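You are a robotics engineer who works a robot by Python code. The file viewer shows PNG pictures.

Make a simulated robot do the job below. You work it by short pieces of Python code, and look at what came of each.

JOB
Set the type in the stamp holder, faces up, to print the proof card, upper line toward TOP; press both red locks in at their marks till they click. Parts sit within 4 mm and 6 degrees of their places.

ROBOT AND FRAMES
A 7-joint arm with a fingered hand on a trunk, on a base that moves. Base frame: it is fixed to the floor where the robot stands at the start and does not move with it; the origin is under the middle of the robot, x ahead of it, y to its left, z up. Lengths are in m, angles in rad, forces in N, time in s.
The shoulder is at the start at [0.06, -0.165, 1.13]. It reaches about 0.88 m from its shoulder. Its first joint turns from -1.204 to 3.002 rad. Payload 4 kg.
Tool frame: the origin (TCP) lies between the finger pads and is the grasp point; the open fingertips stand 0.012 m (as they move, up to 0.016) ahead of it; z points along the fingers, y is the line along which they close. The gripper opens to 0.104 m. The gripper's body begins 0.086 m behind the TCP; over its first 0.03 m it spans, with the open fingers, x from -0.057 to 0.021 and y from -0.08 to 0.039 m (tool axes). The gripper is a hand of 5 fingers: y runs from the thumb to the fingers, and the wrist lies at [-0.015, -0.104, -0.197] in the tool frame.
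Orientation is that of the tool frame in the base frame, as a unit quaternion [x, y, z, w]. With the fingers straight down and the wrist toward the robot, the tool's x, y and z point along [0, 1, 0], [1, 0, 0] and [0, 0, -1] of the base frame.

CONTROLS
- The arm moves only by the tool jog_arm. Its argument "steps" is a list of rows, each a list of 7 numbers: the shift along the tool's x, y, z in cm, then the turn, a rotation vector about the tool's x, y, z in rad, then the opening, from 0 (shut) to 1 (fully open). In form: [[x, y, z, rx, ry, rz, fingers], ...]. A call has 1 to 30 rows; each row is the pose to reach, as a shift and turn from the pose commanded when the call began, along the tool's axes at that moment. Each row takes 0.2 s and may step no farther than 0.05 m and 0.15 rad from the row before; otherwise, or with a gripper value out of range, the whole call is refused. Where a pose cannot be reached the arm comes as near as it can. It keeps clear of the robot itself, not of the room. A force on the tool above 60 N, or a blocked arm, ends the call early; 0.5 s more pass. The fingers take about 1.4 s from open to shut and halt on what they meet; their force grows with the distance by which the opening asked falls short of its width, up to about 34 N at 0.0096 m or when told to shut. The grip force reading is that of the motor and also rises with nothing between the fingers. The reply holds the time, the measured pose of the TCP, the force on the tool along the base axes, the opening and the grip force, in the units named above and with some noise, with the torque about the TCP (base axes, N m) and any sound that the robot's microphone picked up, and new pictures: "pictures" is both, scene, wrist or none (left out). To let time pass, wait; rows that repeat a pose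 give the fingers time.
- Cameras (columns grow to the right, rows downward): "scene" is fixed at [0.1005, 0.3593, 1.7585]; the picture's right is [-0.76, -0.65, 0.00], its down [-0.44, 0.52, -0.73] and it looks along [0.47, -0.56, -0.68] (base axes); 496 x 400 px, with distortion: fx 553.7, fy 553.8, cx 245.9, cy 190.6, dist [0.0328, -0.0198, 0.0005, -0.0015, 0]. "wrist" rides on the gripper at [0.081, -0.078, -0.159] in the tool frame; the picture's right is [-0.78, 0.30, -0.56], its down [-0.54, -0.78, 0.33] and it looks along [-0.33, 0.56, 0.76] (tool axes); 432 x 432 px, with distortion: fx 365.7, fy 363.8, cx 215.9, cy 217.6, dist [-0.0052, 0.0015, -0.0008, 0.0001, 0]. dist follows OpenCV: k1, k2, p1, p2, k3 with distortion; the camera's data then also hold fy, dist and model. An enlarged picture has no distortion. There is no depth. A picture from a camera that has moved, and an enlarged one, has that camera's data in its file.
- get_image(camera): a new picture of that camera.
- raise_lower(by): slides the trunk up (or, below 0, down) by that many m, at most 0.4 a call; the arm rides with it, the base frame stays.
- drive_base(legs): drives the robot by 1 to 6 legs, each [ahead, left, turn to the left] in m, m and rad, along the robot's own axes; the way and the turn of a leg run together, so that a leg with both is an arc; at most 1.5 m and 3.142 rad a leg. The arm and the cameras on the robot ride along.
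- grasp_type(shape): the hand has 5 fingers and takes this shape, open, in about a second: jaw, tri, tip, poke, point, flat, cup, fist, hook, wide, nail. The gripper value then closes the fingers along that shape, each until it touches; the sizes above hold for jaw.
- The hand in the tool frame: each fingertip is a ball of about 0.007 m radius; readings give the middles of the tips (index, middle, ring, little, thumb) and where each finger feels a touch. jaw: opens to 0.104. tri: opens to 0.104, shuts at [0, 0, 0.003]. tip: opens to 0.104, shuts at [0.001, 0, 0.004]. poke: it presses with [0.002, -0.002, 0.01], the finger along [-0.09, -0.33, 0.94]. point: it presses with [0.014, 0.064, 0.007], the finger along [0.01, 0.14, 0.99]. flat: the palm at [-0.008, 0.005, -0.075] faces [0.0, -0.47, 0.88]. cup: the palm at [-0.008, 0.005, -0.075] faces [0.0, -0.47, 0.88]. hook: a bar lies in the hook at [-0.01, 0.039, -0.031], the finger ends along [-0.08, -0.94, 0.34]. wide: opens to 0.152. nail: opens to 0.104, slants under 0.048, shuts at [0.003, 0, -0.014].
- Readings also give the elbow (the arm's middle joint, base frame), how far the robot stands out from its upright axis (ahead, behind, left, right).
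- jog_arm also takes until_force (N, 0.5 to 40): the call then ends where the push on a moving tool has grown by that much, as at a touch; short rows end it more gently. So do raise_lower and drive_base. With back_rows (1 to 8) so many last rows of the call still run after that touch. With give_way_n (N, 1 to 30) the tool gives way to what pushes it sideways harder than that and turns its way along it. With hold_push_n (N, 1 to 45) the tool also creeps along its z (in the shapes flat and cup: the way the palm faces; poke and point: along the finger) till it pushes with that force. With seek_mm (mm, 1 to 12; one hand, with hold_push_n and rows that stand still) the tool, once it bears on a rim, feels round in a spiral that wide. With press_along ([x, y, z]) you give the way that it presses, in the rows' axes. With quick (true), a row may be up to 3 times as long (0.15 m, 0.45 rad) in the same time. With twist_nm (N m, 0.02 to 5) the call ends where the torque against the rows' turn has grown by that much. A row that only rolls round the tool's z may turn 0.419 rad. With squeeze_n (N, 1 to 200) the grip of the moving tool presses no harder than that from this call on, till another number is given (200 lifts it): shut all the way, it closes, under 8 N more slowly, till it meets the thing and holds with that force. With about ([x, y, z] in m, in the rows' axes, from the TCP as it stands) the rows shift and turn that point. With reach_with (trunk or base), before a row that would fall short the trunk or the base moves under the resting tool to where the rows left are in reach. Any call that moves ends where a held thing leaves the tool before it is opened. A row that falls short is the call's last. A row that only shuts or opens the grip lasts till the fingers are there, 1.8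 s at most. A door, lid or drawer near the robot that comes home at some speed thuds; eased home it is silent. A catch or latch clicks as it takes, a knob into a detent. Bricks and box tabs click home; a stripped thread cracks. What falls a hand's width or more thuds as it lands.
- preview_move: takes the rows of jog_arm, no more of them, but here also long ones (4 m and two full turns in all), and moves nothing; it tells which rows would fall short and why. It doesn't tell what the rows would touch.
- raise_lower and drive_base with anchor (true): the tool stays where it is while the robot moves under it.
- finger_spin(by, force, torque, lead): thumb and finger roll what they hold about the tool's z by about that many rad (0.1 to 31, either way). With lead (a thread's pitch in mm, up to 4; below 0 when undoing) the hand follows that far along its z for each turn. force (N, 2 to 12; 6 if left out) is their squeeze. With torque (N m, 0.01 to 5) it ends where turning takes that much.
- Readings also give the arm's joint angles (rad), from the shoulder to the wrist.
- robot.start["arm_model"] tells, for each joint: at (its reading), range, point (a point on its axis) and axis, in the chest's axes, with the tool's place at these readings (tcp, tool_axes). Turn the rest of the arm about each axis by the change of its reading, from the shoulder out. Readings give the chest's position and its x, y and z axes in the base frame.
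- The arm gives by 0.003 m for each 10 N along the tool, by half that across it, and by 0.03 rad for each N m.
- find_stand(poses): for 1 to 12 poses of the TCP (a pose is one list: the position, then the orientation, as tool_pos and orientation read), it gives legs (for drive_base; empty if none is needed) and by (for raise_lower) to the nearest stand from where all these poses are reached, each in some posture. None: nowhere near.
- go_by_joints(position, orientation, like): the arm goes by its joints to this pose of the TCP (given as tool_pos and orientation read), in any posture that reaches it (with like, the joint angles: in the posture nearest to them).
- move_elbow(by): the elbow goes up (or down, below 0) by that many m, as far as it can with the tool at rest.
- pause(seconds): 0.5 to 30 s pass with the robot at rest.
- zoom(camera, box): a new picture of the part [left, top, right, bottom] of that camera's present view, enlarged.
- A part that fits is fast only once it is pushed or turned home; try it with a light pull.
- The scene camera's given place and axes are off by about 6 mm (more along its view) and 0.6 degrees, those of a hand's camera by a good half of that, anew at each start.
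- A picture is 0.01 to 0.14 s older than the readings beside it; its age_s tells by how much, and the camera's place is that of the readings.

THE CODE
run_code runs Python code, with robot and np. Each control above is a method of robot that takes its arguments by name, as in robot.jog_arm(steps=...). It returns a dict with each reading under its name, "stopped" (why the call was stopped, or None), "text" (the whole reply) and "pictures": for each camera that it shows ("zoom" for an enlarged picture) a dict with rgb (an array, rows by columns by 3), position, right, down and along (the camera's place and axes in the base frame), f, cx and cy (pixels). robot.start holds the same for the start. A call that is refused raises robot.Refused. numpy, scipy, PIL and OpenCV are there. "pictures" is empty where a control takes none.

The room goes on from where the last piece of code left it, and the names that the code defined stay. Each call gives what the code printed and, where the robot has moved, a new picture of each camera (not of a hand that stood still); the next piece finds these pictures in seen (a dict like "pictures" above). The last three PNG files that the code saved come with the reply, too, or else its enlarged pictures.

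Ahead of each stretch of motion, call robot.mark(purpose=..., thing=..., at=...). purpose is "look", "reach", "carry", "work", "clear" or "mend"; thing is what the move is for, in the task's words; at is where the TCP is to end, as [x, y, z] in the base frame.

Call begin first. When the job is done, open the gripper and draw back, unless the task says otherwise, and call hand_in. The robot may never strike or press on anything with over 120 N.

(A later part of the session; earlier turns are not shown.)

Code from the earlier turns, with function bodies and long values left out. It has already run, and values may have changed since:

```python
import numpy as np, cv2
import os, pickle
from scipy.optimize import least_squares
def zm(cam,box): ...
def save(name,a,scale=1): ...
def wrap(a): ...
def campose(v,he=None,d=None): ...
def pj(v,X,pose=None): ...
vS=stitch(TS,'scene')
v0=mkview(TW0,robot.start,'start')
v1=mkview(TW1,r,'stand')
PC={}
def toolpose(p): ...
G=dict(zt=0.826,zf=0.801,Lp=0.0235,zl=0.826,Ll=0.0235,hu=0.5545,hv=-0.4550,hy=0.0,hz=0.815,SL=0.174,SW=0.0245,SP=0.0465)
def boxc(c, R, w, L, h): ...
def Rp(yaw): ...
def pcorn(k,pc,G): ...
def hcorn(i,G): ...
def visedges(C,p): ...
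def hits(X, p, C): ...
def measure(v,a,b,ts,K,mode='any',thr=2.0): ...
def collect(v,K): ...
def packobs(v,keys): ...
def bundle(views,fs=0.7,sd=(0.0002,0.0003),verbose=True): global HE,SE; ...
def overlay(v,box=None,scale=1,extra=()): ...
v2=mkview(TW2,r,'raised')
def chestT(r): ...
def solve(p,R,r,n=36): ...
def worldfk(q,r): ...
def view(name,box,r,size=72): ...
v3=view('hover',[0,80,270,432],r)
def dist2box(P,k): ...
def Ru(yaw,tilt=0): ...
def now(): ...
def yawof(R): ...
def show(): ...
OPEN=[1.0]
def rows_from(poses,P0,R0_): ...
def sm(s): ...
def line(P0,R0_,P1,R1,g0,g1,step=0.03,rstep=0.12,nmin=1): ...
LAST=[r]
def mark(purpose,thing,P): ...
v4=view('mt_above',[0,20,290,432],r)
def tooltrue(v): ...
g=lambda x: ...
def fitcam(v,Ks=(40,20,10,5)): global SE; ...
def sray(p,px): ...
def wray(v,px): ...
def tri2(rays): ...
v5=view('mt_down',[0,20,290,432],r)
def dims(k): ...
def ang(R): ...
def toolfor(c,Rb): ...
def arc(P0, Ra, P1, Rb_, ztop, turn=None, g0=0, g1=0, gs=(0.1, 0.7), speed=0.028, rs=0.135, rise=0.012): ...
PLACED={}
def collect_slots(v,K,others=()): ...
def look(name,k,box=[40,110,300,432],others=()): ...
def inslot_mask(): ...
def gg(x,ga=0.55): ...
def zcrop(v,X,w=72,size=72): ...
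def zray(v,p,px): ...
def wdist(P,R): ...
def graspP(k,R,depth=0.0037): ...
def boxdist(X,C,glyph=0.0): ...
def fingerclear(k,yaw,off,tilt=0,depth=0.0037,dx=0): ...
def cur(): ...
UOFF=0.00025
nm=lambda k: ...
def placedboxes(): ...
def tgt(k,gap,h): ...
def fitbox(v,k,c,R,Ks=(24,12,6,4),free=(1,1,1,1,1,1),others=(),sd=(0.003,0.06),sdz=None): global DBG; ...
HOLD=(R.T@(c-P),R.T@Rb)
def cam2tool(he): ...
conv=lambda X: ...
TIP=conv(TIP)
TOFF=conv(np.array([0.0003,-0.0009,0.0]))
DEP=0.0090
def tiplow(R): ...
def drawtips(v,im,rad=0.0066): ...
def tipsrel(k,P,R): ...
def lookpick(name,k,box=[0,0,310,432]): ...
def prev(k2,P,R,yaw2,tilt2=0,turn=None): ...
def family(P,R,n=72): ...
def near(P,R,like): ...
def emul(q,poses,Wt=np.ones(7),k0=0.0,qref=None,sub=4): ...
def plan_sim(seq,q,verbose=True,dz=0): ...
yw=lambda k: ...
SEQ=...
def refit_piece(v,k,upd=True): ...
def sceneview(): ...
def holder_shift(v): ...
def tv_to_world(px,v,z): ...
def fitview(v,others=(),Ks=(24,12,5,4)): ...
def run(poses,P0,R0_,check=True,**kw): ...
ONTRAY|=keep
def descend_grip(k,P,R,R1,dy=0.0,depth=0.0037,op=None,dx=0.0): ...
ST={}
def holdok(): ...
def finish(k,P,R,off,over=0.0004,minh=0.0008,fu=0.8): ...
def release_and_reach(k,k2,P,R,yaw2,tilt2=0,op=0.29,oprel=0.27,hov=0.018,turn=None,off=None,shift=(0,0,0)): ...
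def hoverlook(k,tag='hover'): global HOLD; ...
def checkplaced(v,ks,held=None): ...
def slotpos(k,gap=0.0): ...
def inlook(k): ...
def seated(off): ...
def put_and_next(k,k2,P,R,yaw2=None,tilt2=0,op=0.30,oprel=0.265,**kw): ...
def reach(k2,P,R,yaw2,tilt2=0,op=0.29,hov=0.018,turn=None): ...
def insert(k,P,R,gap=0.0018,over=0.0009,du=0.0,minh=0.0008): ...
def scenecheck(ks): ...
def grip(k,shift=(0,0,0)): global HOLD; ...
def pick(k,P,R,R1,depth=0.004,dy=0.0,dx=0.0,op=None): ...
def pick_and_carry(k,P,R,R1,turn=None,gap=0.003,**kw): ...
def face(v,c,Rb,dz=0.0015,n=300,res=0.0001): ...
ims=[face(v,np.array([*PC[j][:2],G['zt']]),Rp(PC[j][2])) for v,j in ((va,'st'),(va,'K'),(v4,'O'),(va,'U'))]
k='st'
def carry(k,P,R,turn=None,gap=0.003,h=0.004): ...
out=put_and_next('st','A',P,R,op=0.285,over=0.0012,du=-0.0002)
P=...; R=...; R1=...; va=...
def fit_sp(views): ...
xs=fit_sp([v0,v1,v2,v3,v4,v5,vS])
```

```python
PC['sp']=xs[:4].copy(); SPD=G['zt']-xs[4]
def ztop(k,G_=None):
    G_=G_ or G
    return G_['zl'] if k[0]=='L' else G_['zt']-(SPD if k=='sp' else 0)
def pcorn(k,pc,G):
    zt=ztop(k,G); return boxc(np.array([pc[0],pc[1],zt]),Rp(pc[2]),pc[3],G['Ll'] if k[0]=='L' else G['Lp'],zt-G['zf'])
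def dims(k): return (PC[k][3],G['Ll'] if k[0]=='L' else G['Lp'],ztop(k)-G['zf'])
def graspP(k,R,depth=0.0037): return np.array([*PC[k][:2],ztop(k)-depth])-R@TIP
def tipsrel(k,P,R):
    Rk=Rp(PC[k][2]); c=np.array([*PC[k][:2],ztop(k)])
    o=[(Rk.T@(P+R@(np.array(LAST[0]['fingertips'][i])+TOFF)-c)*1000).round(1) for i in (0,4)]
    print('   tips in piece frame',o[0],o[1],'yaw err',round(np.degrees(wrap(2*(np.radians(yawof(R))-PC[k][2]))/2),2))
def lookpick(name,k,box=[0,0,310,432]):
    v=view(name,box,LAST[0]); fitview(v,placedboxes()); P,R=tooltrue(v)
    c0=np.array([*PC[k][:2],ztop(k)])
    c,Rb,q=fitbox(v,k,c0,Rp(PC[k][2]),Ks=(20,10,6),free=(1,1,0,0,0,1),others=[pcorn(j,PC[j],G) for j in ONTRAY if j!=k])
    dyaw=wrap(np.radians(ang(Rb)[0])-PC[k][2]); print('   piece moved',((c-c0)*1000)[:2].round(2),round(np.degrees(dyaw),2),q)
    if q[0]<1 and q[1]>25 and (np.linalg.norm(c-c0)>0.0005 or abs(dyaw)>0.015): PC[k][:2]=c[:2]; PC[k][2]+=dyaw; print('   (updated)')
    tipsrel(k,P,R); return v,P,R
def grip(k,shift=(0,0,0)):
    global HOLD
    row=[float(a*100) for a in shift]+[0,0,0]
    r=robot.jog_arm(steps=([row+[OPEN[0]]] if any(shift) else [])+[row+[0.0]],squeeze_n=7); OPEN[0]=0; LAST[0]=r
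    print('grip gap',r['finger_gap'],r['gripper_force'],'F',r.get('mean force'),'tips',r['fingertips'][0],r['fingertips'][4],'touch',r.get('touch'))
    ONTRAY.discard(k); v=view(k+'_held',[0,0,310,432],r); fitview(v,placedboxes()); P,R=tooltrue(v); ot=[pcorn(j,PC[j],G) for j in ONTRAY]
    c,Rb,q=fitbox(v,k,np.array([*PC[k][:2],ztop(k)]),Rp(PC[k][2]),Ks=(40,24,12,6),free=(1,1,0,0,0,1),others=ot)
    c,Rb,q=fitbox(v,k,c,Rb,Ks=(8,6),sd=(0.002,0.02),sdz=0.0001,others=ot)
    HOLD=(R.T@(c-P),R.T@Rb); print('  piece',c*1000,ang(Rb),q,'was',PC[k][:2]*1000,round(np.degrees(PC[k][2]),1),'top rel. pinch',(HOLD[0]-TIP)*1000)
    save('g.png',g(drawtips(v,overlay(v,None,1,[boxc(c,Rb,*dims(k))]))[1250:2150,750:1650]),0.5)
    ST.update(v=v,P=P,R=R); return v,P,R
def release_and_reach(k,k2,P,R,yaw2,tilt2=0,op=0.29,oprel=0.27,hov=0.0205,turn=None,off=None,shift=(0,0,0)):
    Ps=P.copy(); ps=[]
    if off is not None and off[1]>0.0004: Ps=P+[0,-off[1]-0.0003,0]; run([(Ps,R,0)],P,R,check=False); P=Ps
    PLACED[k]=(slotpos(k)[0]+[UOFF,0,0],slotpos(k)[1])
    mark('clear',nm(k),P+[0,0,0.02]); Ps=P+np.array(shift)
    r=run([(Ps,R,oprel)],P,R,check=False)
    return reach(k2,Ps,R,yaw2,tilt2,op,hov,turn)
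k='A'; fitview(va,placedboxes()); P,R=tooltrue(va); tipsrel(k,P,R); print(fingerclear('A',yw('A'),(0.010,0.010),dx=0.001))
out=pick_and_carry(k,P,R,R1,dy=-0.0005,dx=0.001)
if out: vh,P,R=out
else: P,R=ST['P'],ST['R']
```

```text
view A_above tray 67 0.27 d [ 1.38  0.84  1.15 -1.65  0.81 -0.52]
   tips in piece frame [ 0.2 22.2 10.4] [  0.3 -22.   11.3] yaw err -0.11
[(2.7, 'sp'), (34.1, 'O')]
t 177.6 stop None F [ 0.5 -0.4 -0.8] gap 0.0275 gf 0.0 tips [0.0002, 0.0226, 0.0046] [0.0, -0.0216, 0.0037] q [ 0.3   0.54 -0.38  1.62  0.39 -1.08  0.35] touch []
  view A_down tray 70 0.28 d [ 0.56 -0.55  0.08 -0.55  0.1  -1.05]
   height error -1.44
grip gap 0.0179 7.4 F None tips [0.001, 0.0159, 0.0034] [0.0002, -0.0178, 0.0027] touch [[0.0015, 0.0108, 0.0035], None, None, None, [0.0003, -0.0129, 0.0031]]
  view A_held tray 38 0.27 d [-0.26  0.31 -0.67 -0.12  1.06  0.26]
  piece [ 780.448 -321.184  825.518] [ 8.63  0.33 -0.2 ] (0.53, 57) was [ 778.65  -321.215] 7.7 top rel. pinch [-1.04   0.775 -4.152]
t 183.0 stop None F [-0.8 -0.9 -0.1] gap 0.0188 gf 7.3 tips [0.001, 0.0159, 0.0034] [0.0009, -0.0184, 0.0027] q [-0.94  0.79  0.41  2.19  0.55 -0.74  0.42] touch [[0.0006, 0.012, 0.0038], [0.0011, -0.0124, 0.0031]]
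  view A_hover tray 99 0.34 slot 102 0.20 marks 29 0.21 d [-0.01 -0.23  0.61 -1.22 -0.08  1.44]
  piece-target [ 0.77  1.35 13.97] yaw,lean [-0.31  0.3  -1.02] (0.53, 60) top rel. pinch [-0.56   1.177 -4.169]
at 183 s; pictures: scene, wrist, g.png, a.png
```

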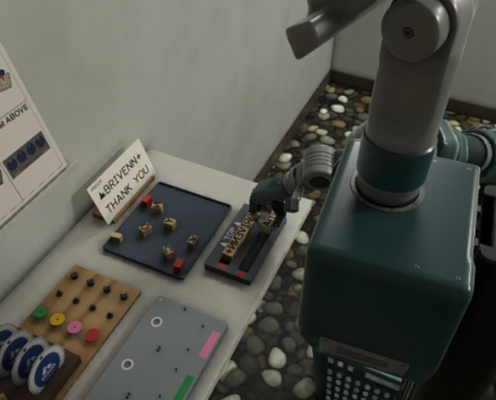

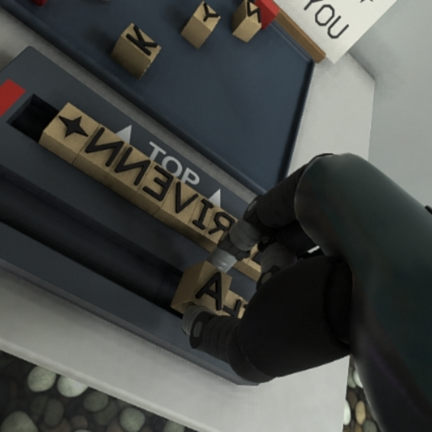

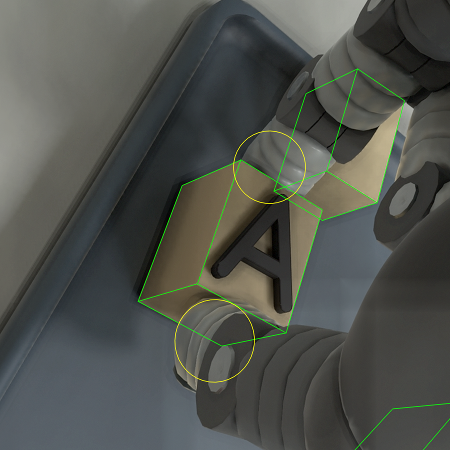

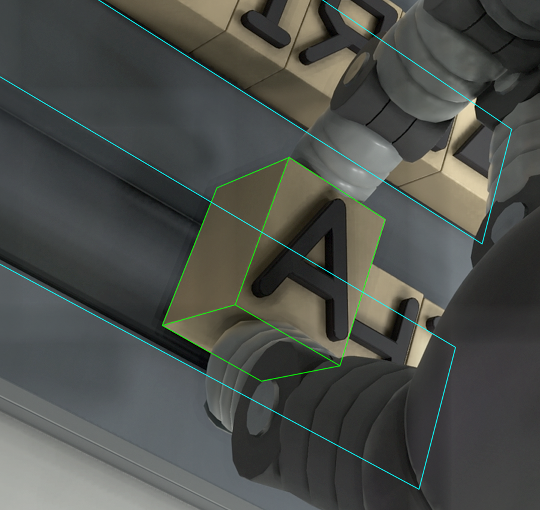

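```python
print([(dx,fingerclear('N3',yw('N3'),(0.008,0.010),dx=dx)) for dx in (0,0.002,0.004)])
out=put_and_next('A','N3',P,R,op=0.275,oprel=0.255,gap=0.0021,over=0.0005)
if out: va,P,R,R1=out; vs=scenecheck(['A'])
else: P,R,off=ST['P'],ST['R'],ST['off']
```

```text
[(0, [(1.7, 'L1'), (29.5, 'Y')]), (0.002, [(3.6, 'L1'), (27.5, 'Y')]), (0.004, [(5.5, 'L1'), (25.5, 'Y')])]
  release height 1.6
t 184.4 stop None F [-0.1 -0.2 -0.1] gap 0.0191 gf 7.2 tips [0.001, 0.0159, 0.0034] [0.0009, -0.0184, 0.0027] q [-0.91  0.76  0.37  2.17  0.49 -0.72  0.42] touch [[0.0, 0.0114, 0.0035], [0.0018, -0.0127, 0.0025]]
  view A_in tray 76 0.39 slot 102 0.21 marks 29 0.22 d [ 0.39  0.7   1.61  0.76 -0.23 -1.5 ]
  piece-target [0.71 1.01 1.05] yaw,lean [-0.63  0.51 -0.4 ] (0.26, 38) top rel. pinch [-0.676  1.231 -4.159]
t 184.9 stop None F [-0.7  0.4  3. ] gap 0.0189 gf 7.5 tips [0.001, 0.0159, 0.0034] [0.0009, -0.0184, 0.0027] q [-0.92  0.76  0.37  2.16  0.5  -0.71  0.41] touch [[0.0007, 0.012, 0.0054], [0.0024, -0.0139, 0.0049]]
t 186.2 stop None F [0.  1.2 0.9] gap 0.0287 gf 0.1 tips [0.0004, 0.0208, 0.0032] [0.001, -0.0218, 0.0034] q [-0.92  0.76  0.37  2.16  0.5  -0.71  0.41] touch [[0.0036, 0.0218, 0.0113]]
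t 190.1 stop None F [-1.5 -0.  -0.2] gap 0.0299 gf 0.0 tips [0.0001, 0.021, 0.004] [-0.0003, -0.0222, 0.0027] q [ 0.32  0.89 -0.4   1.46  1.04 -0.88 -0.17] touch []
  view N3_above tray 179 0.35 d [ 0.01 -0.52 -0.44 -0.12  0.08 -0.08]
   piece moved [ 0.06 -0.05] -0.05 (0.29, 70)
   tips in piece frame [-1.8 20.1 15.8] [ -1.2 -23.1  17.2] yaw err 0.38
    A [0.25 0.19] -1.0 (0.14, 54)
at 190 s; pictures: scene, wrist, i.png, a.png, b.png
```

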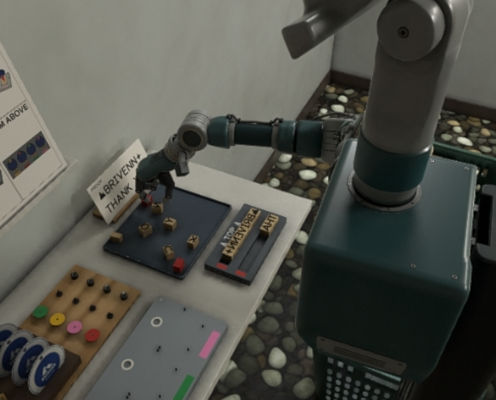

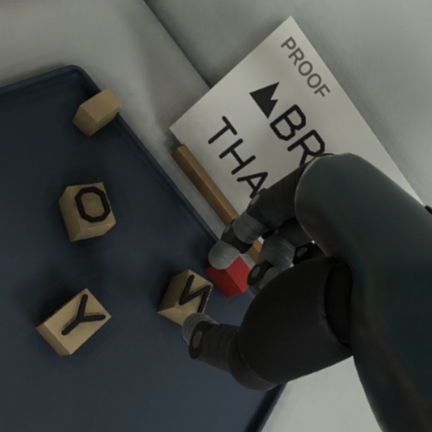

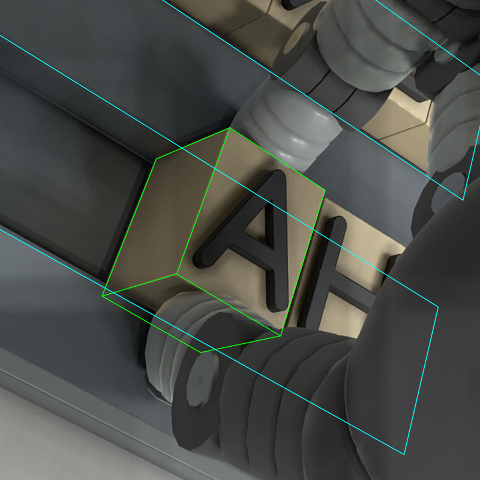

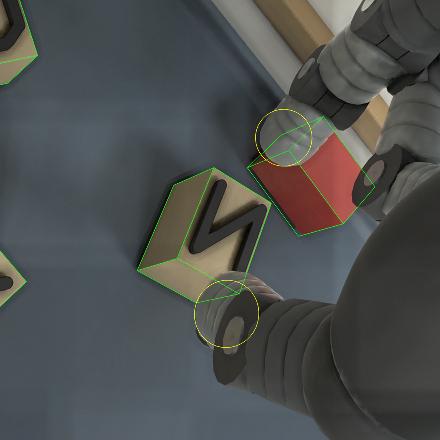

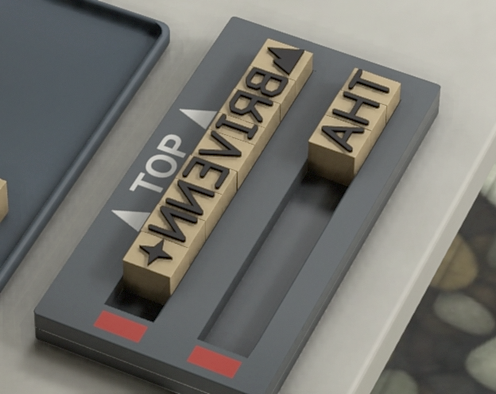

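```python
k='N3'
out=pick_and_carry(k,P,R,R1,dy=-0.0012,dx=0.0016,gap=0.004)
if out: vh,P,R=out
else: P,R=ST['P'],ST['R']
```

```text
t 191.5 stop None F [-0.6  0.5  0.6] gap 0.0299 gf 0.1 tips [0.0001, 0.021, 0.004] [-0.0003, -0.0222, 0.0027] q [ 0.32  0.86 -0.41  1.42  1.02 -0.83 -0.19] touch []
  view N3_down tray 156 0.44 d [-0.21  0.09 -0.9  -0.42  1.15  0.39]
   height error -1.1
grip gap 0.0204 7.4 F [0.02, -0.04, -0.15] tips [0.0, 0.0164, 0.0041] [0.0, -0.018, 0.0035] touch [[-0.0006, 0.0108, 0.0033], None, None, None, [0.0002, -0.0133, 0.0029]]
  view N3_held tray 119 0.41 d [-0.25  0.14 -0.99 -0.72  1.34  0.55]
  piece [ 781.913 -452.873  825.479] [22.2   0.53 -0.1 ] (0.41, 49) was [ 781.657 -452.659] 21.7 top rel. pinch [ 0.032  0.88  -2.868]
t 196.7 stop None F [ 0.2 -0.3 -0.2] gap 0.019 gf 6.6 tips [0.0012, 0.0162, 0.004] [0.0, -0.018, 0.0035] q [-0.93  0.8   0.34  2.23  0.43 -0.76  0.54] touch [[0.0008, 0.0119, 0.0036], [-0.0007, -0.0124, 0.0031]]
  view N3_hover tray 108 0.44 slot 103 0.15 marks 45 0.25 d [-0.23 -0.15 -1.06  0.06  2.04 -0.51]
  piece-target [ 0.82  5.   11.76] yaw,lean [ 0.31  1.32 -0.03] (0.43, 42) top rel. pinch [ 0.547  1.058 -2.856]
at 197 s; pictures: scene, wrist, g.png, a.png
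```

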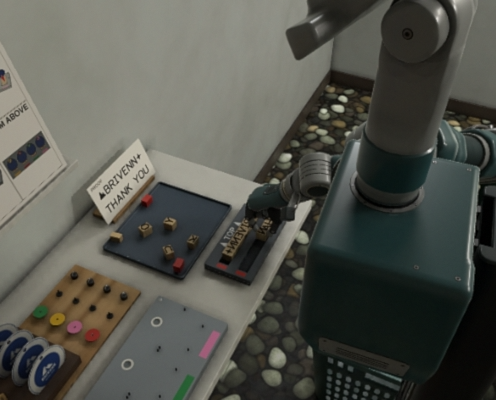

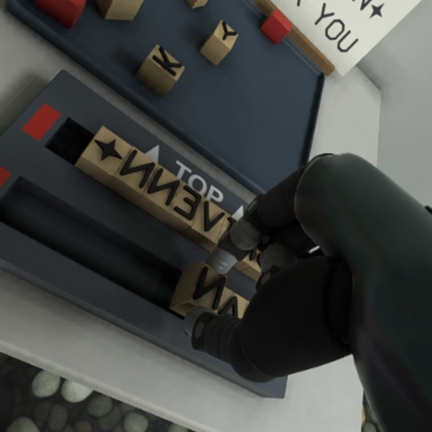

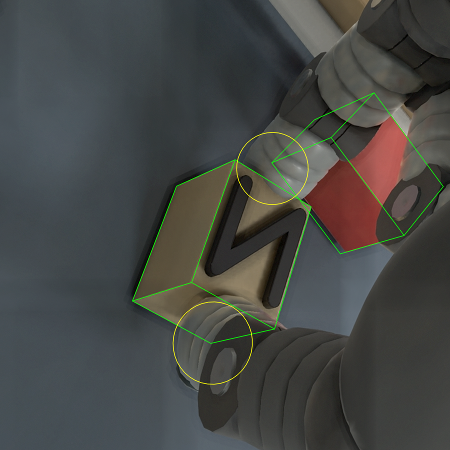

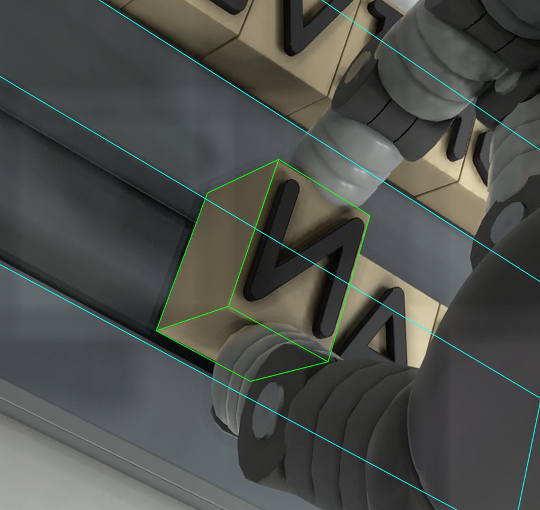

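```python
YW=[0]; plan_sim([s for s in SEQ if s[0] in ('K','sp','Y','O','U','L2')]+[('L1',yw('L1'),20,0)],LAST[0]['joint angles'])
def insert(k,P,R,gap=0.002,over=0.0009,du=-0.0002,minh=0.0012):
    c0=P+R@HOLD[0]; ct,Rg=tgt(k,0,0); Pf,R1=toolfor(ct,Rg); du=du+0.2*min(0,c0[0]-ct[0])
    h=max(minh,G['hz']+0.001+tiplow(R1)-Pf[2]); hn=c0[2]-ct[2]
    pts=[tgt(k,gap,max(DEP+0.0018,hn-0.0012)),tgt(k,gap,DEP-0.0005),tgt(k,gap,max(h+0.001,DEP-0.003)),tgt(k,gap*0.8,max(h+0.0005,(DEP-0.003+h)/2)),tgt(k,gap*0.3,h+0.0003),tgt(k,-over,h)]
    ps=[(toolfor(c+[du,0,0],Rg)[0],R1,0) for c,Rg in pts]; print('  release height',round(h*1000,1))
    r=run(ps,P,R,until_force=3)
    return inlook(k)
out=put_and_next('N3','K',P,R,op=0.31,oprel=0.255)
if out: va,P,R,R1=out
else: P,R,off=ST['P'],ST['R'],ST['off']
```

```text
K pick [ 0.13  0.09 -0.05  1.75 -0.59 -1.92  1.52] el [ 0.33 -0.34  0.95] | put [-0.87  0.79  0.27  2.2   0.4  -0.75  0.54] el [ 0.12 -0.58  1.11] err 0 0 minmarg j 6 0.02
sp pick [ 0.42  0.54 -0.44  1.44  0.45 -1.01  0.32] el [ 0.41 -0.47  1.02] | put [-0.85  0.81  0.2   2.22  0.32 -0.77  0.63] el [ 0.13 -0.58  1.11] err 0 0 minmarg j 4 0.21
Y pick [ 0.09  0.8  -0.29  1.73  0.5  -0.97  0.49] el [ 0.32 -0.55  1.04] | put [-0.83  0.84  0.15  2.25  0.25 -0.8   0.72] el [ 0.13 -0.58  1.11] err 0 0 minmarg j 4 0.2
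O pick [ 0.58  0.79 -0.63  1.19  1.53 -1.1  -1.14] el [ 0.43 -0.53  1.08] | put [-0.8   1.02 -0.01  2.27  0.09 -0.82  1.02] el [ 0.18 -0.61  1.14] err 0 0 minmarg j 4 0.18
U pick [ 0.76  0.66 -0.89  1.12  1.53 -1.75 -2.12] el [ 0.48 -0.49  1.09] | put [-0.72  1.02 -0.11  2.3   0.05 -0.88  1.06] el [ 0.19 -0.61  1.13] err 0 0 minmarg j 4 0.15
L2 pick [ 0.46  0.92 -0.78  1.57  1.63 -1.17 -1.34] el [ 0.4  -0.57  1.09] | put [-0.61  1.09 -0.28  2.31 -0.02 -0.94  1.2 ] el [ 0.21 -0.62  1.14] err 0 0 minmarg j 4 0.13
L1 pick [ 0.7   0.8  -0.7   0.86  1.78 -1.12 -1.96] el [ 0.45 -0.54  1.1 ] | put [-0.23  0.85 -0.52  2.24 -0.17 -1.38  0.87] el [ 0.25 -0.57  1.05] err 0 0 minmarg j 4 0.14
  release height 1.2
t 198.2 stop None F [0.2 0.7 0.4] gap 0.0213 gf 6.9 tips [0.0008, 0.0164, 0.0037] [0.0016, -0.0173, 0.0027] q [-0.93  0.77  0.34  2.2   0.41 -0.7   0.52] touch [[0.0005, 0.0119, 0.0038], [0.0004, -0.0114, 0.0034]]
  view N3_in tray 92 0.34 slot 96 0.14 marks 40 0.34 d [ 0.15  0.6  -0.36 -0.56  0.64  0.12]
  piece-target [-0.32 -0.25  1.79] yaw,lean [-2.24 -0.41 -0.06] (0.38, 21) top rel. pinch [ 0.709  1.415 -2.842]
t 199.1 stop None F [-0.9 -0.3 -0.3] gap 0.0258 gf 0.1 tips [0.0009, 0.019, 0.0033] [0.0017, -0.0206, 0.0033] q [-0.93  0.77  0.34  2.2   0.41 -0.7   0.52] touch []
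t 202.6 stop None F [ 0.4  0.1 -0.2] gap 0.0319 gf 0.0 tips [-0.0001, 0.0239, 0.0046] [-0.0006, -0.0225, 0.0031] q [ 0.13  0.06 -0.03  1.82 -0.64 -1.96  1.45] touch []
  view K_above tray 111 0.53 slot 15 0.20 marks 22 0.10 d [-0.78  0.32  0.46 -2.    1.13 -0.88]
   piece moved [-0.1   0.02] 0.0 (0.97, 70)
   tips in piece frame [ 0.7 25.1 17.1] [  1.2 -21.3  18.3] yaw err -0.01
at 203 s; pictures: scene, wrist, i.png, a.png, b.png
```

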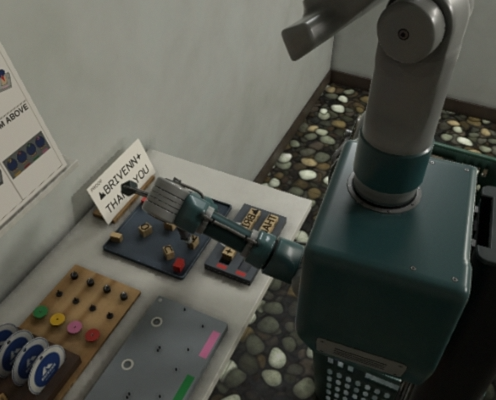

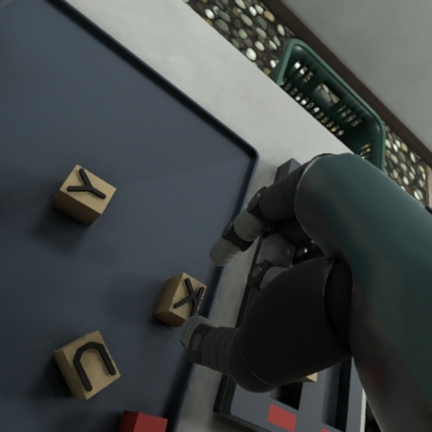

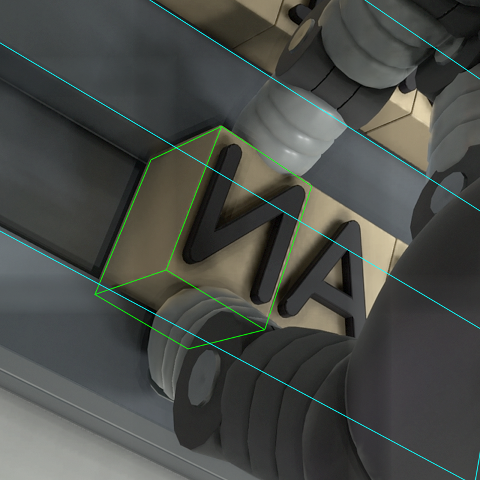

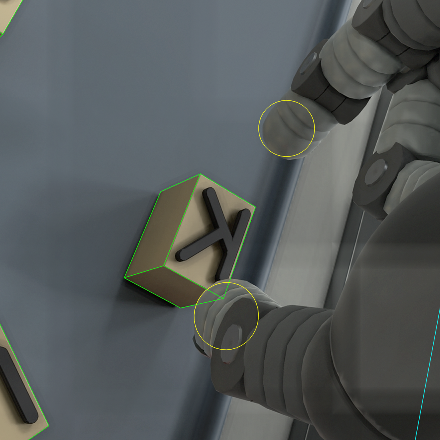

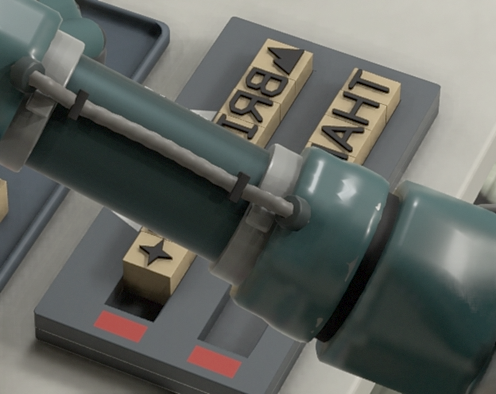

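```python
k='K'
out=pick_and_carry(k,P,R,R1,dy=0.0,gap=0.004)
if out: vh,P,R=out
else: P,R=ST['P'],ST['R']
```

```text
t 204.7 stop None F [-0.1 -0.2  0.3] gap 0.0319 gf 0.0 tips [-0.0001, 0.0239, 0.0046] [-0.0006, -0.0225, 0.0031] q [ 0.12  0.05 -0.02  1.77 -0.62 -1.9   1.48] touch []
  view K_down tray 114 0.59 slot 3 0.55 marks 10 0.06 d [-0.51  0.5   0.11 -1.66 -0.26 -0.18]
   height error -0.37
grip gap 0.0209 6.8 F [0.31, 0.26, 0.15] tips [0.0001, 0.0158, 0.0038] [0.0005, -0.0194, 0.003] touch [[0.0003, 0.011, 0.0039], None, None, None, [0.0005, -0.0125, 0.0033]]
  view K_held tray 85 0.47 slot 4 0.38 marks 10 0.10 d [-0.53  0.42 -0.05 -0.3  -0.01 -0.09]
  piece [ 650.519 -394.467  825.467] [-90.23  -0.32  -0.48] (0.42, 42) was [ 650.616 -394.558] -90.6 top rel. pinch [-1.623  0.689 -3.75 ]
t 210.5 stop None F [0.4 0.8 0.4] gap 0.0201 gf 6.9 tips [-0.0001, 0.0153, 0.0038] [-0.0006, -0.0179, 0.0028] q [-0.88  0.76  0.29  2.26  0.38 -0.8   0.53] touch [[-0.0007, 0.0109, 0.0042], [0.0002, -0.0131, 0.0036]]
  view K_hover tray 125 0.50 slot 93 0.25 marks 56 0.21 d [-0.48  0.12 -0.67 -0.72  1.25  0.48]
  piece-target [-1.69  3.63  9.71] yaw,lean [-0.3   0.04 -0.62] (0.28, 42) top rel. pinch [-1.972  0.363 -3.756]
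at 210 s; pictures: scene, wrist, g.png, a.png
```

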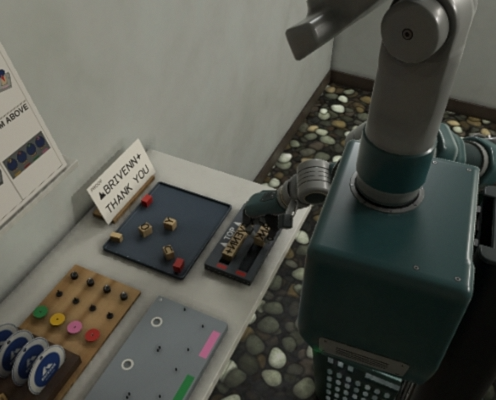

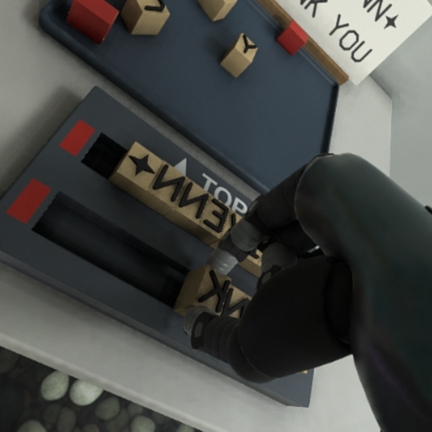

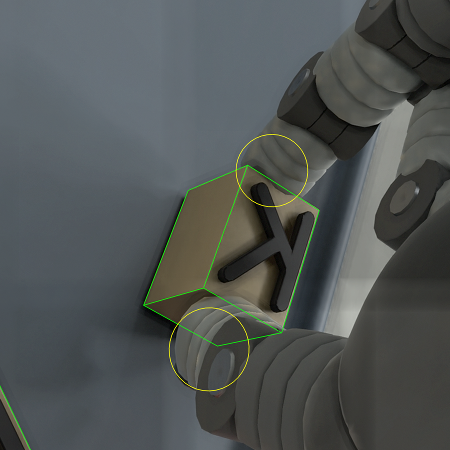

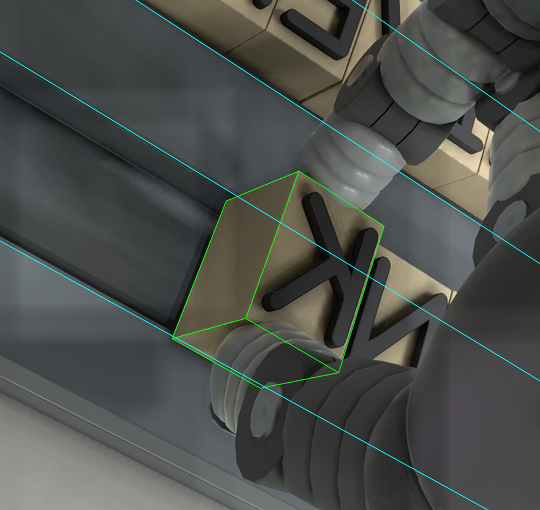

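```python
out=put_and_next('K','sp',P,R,op=0.30,oprel=0.255)
if out: va,P,R,R1=out; vs=scenecheck(['K'])
else: P,R,off=ST['P'],ST['R'],ST['off']
```

```text
release height 1.6
t 212.0 stop None F [1.3 1.6 0.9] gap 0.0196 gf 7.3 tips [-0.0001, 0.0153, 0.0038] [-0.0004, -0.0152, 0.0016] q [-0.88  0.76  0.29  2.24  0.37 -0.78  0.52] touch [[-0.0002, 0.0105, 0.0041], [0.0, -0.0137, 0.0016]]
  view K_in tray 106 0.55 slot 87 0.15 marks 54 0.28 d [ 0.51 -0.38  0.29 -2.29  0.47  0.17]
  piece-target [ 0.16 -0.82  3.92] yaw,lean [ 0.    0.37 -2.25] (0.32, 21) top rel. pinch [-2.444  0.503 -3.743]
NOT SEATED
at 212 s; pictures: scene, wrist, i.png
```

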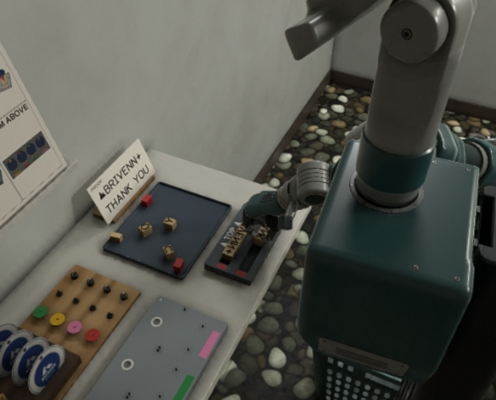

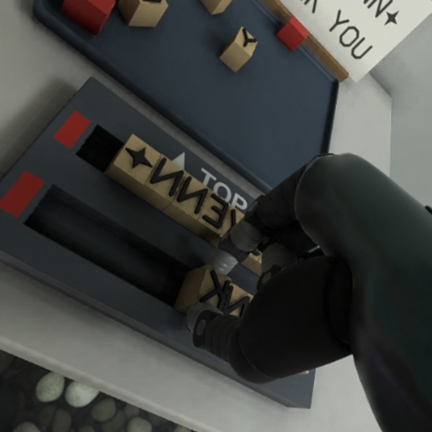

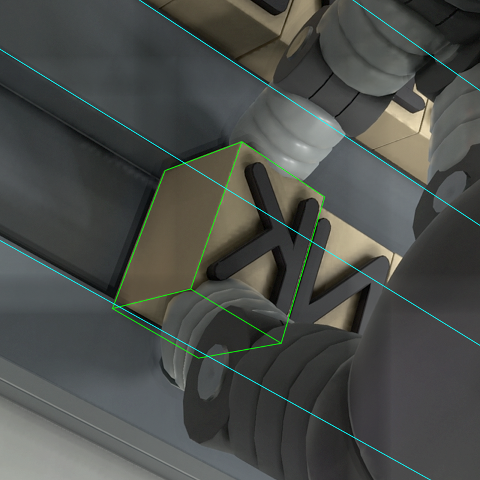

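```python
out=release_and_reach('K','sp',P,R,yw('sp'),op=0.30,oprel=0.255,shift=(0,0.0002,-0.0018))
if out: va,P,R,R1=out; vs=scenecheck(['K'])
save('b.png',g(zm('scene',[205,200,290,280])['rgb']))
```

```text
t 212.6 stop None F [ 0.1 -0.4  0.1] gap 0.0212 gf 0.0 tips [0.0001, 0.0176, 0.004] [0.0, -0.0164, 0.002] q [-0.87  0.75  0.28  2.23  0.37 -0.78  0.52] touch [[-0.0003, 0.0116, 0.0043]]
t 216.8 stop None F [ 0.6 -0.7 -0.8] gap 0.0288 gf 0.0 tips [0.0002, 0.0222, 0.0044] [-0.0006, -0.0225, 0.0031] q [ 0.42  0.55 -0.41  1.5   0.47 -1.08  0.28] touch []
  view sp_above tray 59 0.47 d [ 0.1  -0.67 -1.18 -0.38  0.2  -0.03]
   piece moved [0.04 0.02] 0.29 (0.58, 68)
   tips in piece frame [-0.5 22.9 11.3] [  0.2 -21.8  12.8] yaw err -0.13
    K [-0.02 -0.06] -0.52 (0.14, 53)
at 217 s; pictures: scene, wrist, a.png, b.png
```

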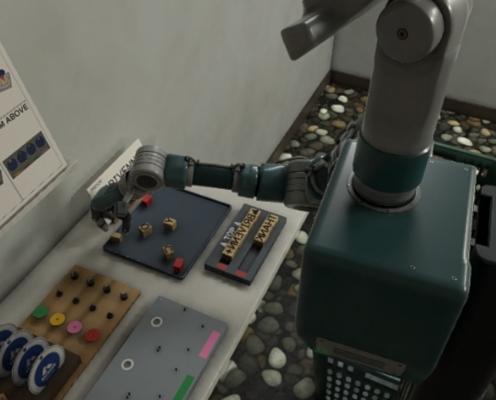

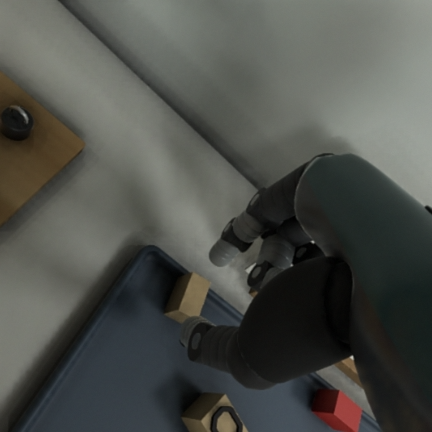

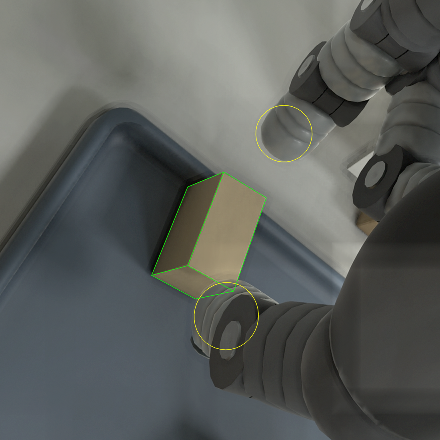

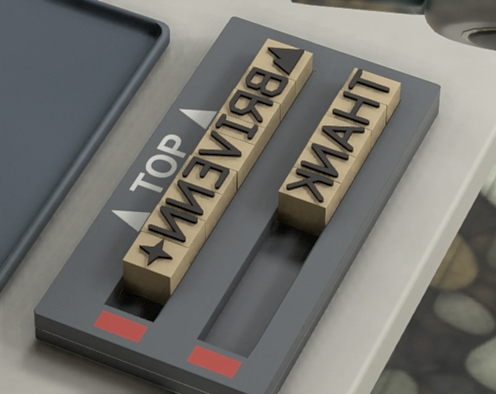

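```python
def carry(k,P,R,turn=None,gap=0.003,h=0.005):
    ct,Rg=tgt(k,gap,DEP+h); P1,R1=toolfor(ct,Rg); mark('carry',nm(k),P1-[0,0,0.012])
    ps=arc(P,R,P1,R1,max(P[2]+0.035,P1[2]+0.019),turn=turn)
    r=run(ps,P,R)
    if r is None: return None
    return hoverlook(k)
k='sp'
out=pick_and_carry(k,P,R,R1,dy=-0.0012,depth=0.0035,gap=0.004)
if out: vh,P,R=out
else: P,R=ST['P'],ST['R']
```

```text
t 218.0 stop None F [-1.9  0.9 -0.3] gap 0.0288 gf 0.1 tips [0.0002, 0.0222, 0.0044] [-0.0006, -0.0225, 0.0031] q [ 0.4   0.54 -0.41  1.47  0.47 -1.03  0.27] touch []
  view sp_down tray 68 0.65 d [ 0.12 -0.76 -0.44 -0.18 -0.11  0.  ]
   height error -0.69
grip gap 0.0203 7.0 F [0.2, -0.32, -0.18] tips [0.0005, 0.0156, 0.0043] [0.0, -0.0181, 0.0025] touch [[0.0006, 0.0115, 0.0045], None, None, None, [-0.0001, -0.0126, 0.0031]]
  view sp_held tray 24 0.45 d [ 0.09 -0.54 -0.19 -0.4   0.2  -0.29]
  piece [ 814.18  -332.652  822.551] [ 8.62  1.19 -0.05] (0.36, 47) was [ 815.47  -332.066] 8.6 top rel. pinch [ 0.226  0.793 -2.342]
t 223.2 stop None F [ 0.6 -0.3 -0.8] gap 0.0209 gf 7.0 tips [0.0005, 0.0161, 0.004] [-0.0002, -0.0185, 0.0011] q [-0.88  0.77  0.27  2.28  0.34 -0.8   0.56] touch [[0.0008, 0.0114, 0.0033], [-0.0001, -0.0128, 0.0028]]
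  view sp_hover tray 172 0.42 slot 94 0.19 marks 56 0.19 d [-0.27  0.57  0.54 -0.04 -0.06 -0.73]
  piece-target [-0.7   1.93 15.27] yaw,lean [ 0.91  0.48 -0.54] (0.25, 48) top rel. pinch [ 0.437  1.053 -2.335]
at 223 s; pictures: scene, wrist, g.png, a.png
```

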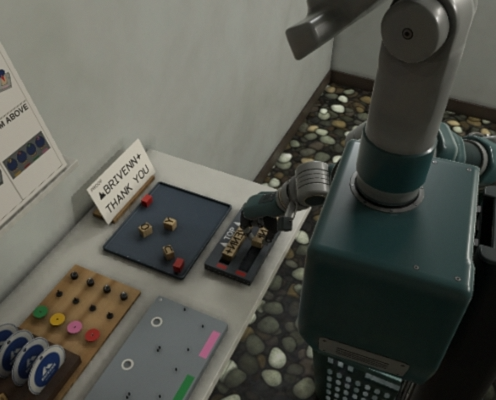

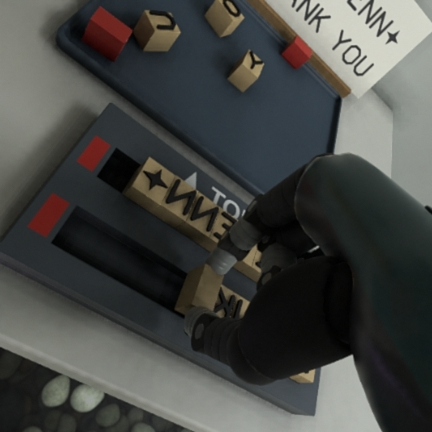

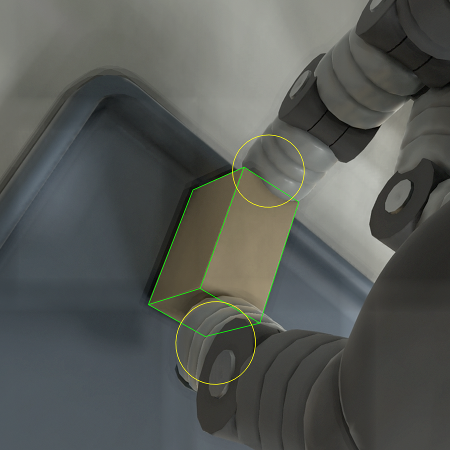

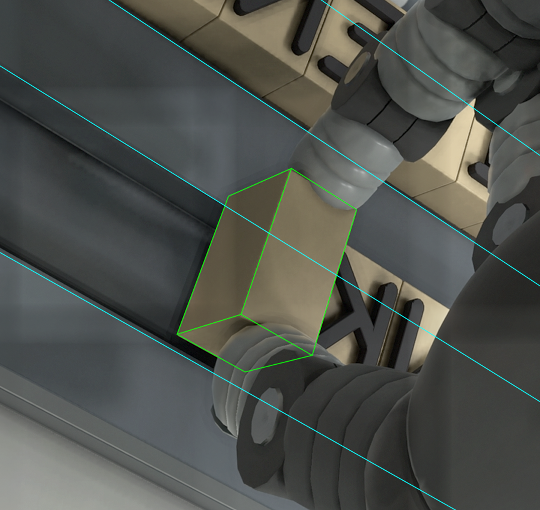

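```python
def seated(off): return abs(off[0])<0.0013 and -0.0012<off[1]<0.0016 and -0.001<off[2]<0.0046
def put_and_next(k,k2,P,R,yaw2=None,tilt2=0,op=0.30,oprel=0.265,**kw):
    vi,P,R,off=insert(k,P,R,**kw); os.replace('a.png','i.png'); ST.update(v=vi,P=P,R=R,off=off)
    if not seated(off): print('NOT SEATED'); return None
    out=release_and_reach(k,k2,P,R,yw(k2) if yaw2 is None else yaw2,tilt2,op=op,oprel=oprel,off=off if off[1]>0.0009 else None)
    save('b.png',g(zm('scene',[205,200,290,280])['rgb']))
    return out
out=put_and_next('sp','Y',P,R,op=0.31,oprel=0.255,over=0.0006)
if out: va,P,R,R1=out; vs=scenecheck(['sp'])
else: P,R,off=ST['P'],ST['R'],ST['off']
```

```text
release height 3.1
t 224.9 stop None F [-1.1  0.4  0.9] gap 0.021 gf 6.3 tips [0.0005, 0.0161, 0.004] [-0.0002, -0.018, 0.0026] q [-0.86  0.73  0.24  2.25  0.3  -0.78  0.56] touch [[0.0008, 0.0103, 0.0042], [0.0, -0.0133, 0.0029]]
  view sp_in tray 146 0.46 slot 88 0.20 marks 56 0.18 d [0.93 0.12 0.64 0.58 0.86 0.79]
  piece-target [0.23 1.5  2.56] yaw,lean [ 0.03 -0.01 -0.44] (0.16, 34) top rel. pinch [ 0.416  0.664 -2.341]
t 225.4 stop None F [-0.6  0.3 -0.6] gap 0.021 gf 6.8 tips [0.0005, 0.0161, 0.004] [-0.0002, -0.018, 0.0026] q [-0.86  0.74  0.24  2.25  0.3  -0.78  0.56] touch [[0.0006, 0.0107, 0.0048], [0.0001, -0.0134, 0.0034]]
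t 226.5 stop None F [-0.2  0.7 -0.3] gap 0.0255 gf 0.0 tips [0.0007, 0.0194, 0.0038] [0.0, -0.0216, 0.0026] q [-0.86  0.74  0.24  2.25  0.3  -0.78  0.56] touch []
t 229.7 stop None F [ 0.6 -0.7  0. ] gap 0.0332 gf 0.1 tips [-0.0003, 0.0229, 0.0039] [0.0002, -0.0239, 0.003] q [ 0.08  0.78 -0.22  1.78  0.5  -1.06  0.46] touch []
  view Y_above tray 72 0.31 d [ 0.6  -0.57  1.04 -0.56 -0.06 -0.18]
   piece moved [ 0.01 -0.  ] 0.26 (0.27, 83)
   tips in piece frame [ 0.7 24.9 14.2] [ -0.  -21.9  15.3] yaw err -0.3
    sp [-0.23  0.25] -0.75 (0.12, 45)
at 230 s; pictures: scene, wrist, i.png, a.png, b.png
```

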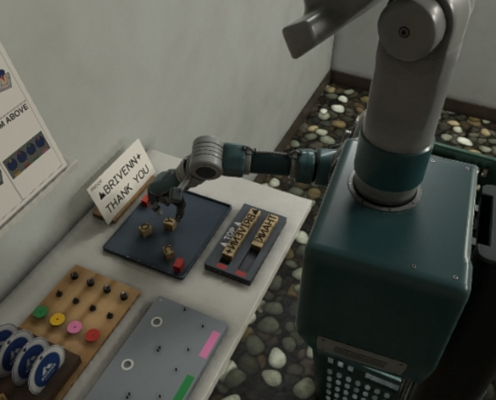

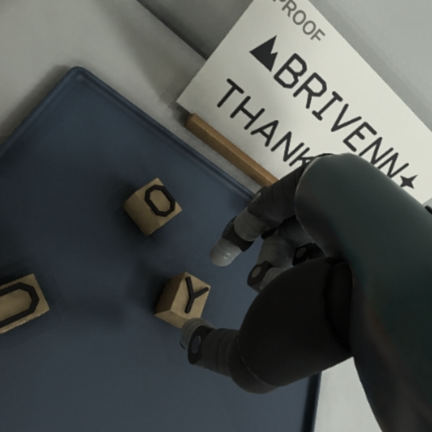

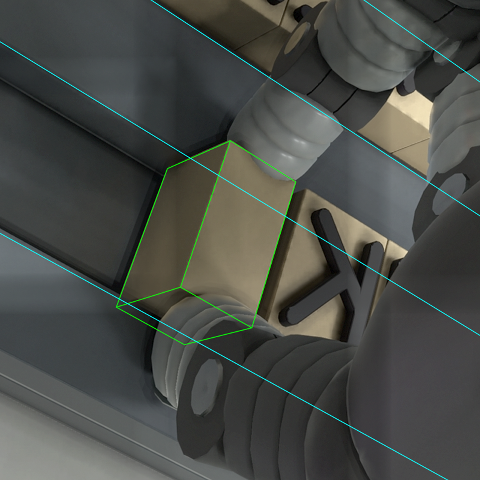

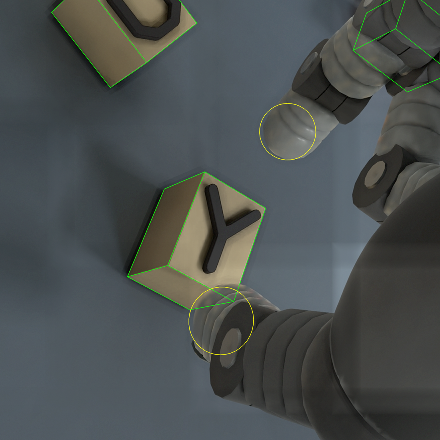

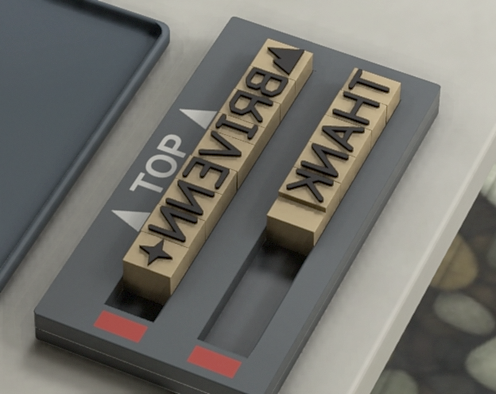

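```python
k='Y'
out=pick_and_carry(k,P,R,R1,dy=-0.0005,depth=0.0044,gap=0.004)
if out: vh,P,R=out
else: P,R=ST['P'],ST['R']
```

```text
t 231.0 stop None F [ 0.6  0.7 -0.2] gap 0.0332 gf 0.0 tips [-0.0003, 0.0229, 0.0039] [0.0002, -0.0239, 0.003] q [ 0.06  0.76 -0.23  1.75  0.48 -1.    0.45] touch []
  view Y_down tray 74 0.32 d [ 1.28 -0.02  0.34  0.43 -0.11 -0.82]
   height error -0.75
grip gap 0.02 7.4 F [-0.05, 0.08, -0.17] tips [0.0002, 0.0162, 0.0039] [0.0, -0.0185, 0.0028] touch [[-0.0003, 0.011, 0.0044], None, None, None, [-0.0001, -0.013, 0.0029]]
  view Y_held tray 32 0.12 d [ 1.44 -0.05 -0.01  0.19 -0.09 -0.35]
  piece [ 727.553 -420.129  825.461] [0.3  0.38 0.46] (0.38, 64) was [ 726.653 -420.48 ] 0.4 top rel. pinch [ 1.068  0.344 -3.852]
t 235.9 stop None F [-0.2  0.3 -0.7] gap 0.0201 gf 7.5 tips [0.0002, 0.0162, 0.0039] [0.0015, -0.0179, 0.0032] q [-0.84  0.78  0.22  2.3   0.31 -0.85  0.61] touch [[0.0, 0.0118, 0.0034], [0.0009, -0.0117, 0.0036]]
  view Y_hover tray 125 0.34 slot 85 0.16 marks 56 0.22 d [ 0.26  0.02  0.38 -1.4   0.44  0.61]
  piece-target [ 0.98  3.46 15.1 ] yaw,lean [-1.34  0.27 -0.02] (0.58, 50) top rel. pinch [ 1.291  0.91  -3.799]
at 236 s; pictures: scene, wrist, g.png, a.png
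```

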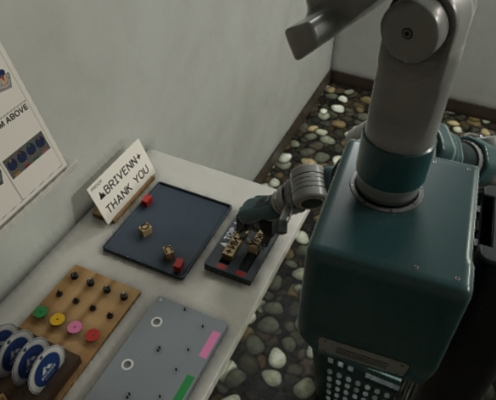

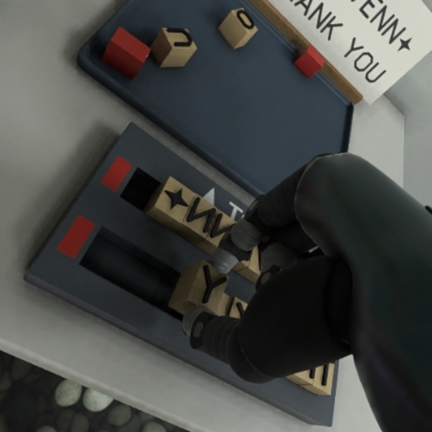

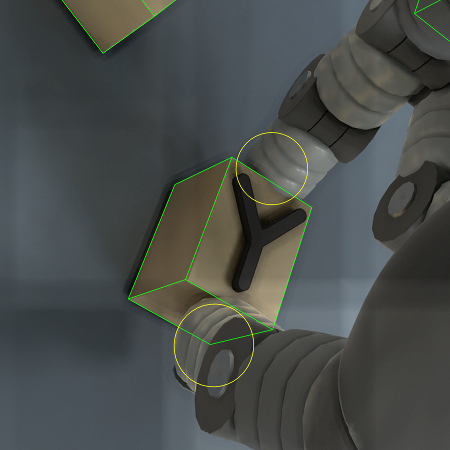

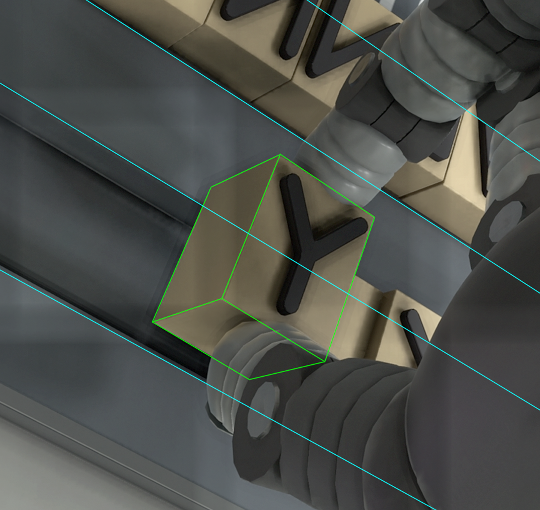

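```python
out=put_and_next('Y','O',P,R,op=0.31,oprel=0.255,over=0.001)
if out: va,P,R,R1=out; vs=scenecheck(['Y'])
else: P,R,off=ST['P'],ST['R'],ST['off']
```

```text
release height 1.6
t 237.4 stop stopped in row 5: the force on the tool changed by as much as was asked; the commanded pose now lies on the row's line, as far along as the tool got F [-0.2 -0.1 -0.5] gap 0.023 gf 7.3 tips [0.0002, 0.0162, 0.0039] [0.0004, -0.0178, 0.0019] q [-0.85  0.78  0.21  2.28  0.32 -0.8   0.59] touch [[0.0005, 0.0105, 0.0032], [0.0003, -0.0136, 0.0025]]
  view Y_in tray 113 0.38 slot 71 0.15 marks 56 0.17 d [-0.28 -0.17 -0.45 -1.46  0.61  0.1 ]
  piece-target [-0.18  3.36  7.83] yaw,lean [1.84 4.64 0.33] (0.75, 38) top rel. pinch [ 0.299  1.861 -3.837]
NOT SEATED
at 237 s; pictures: scene, wrist, i.png
```

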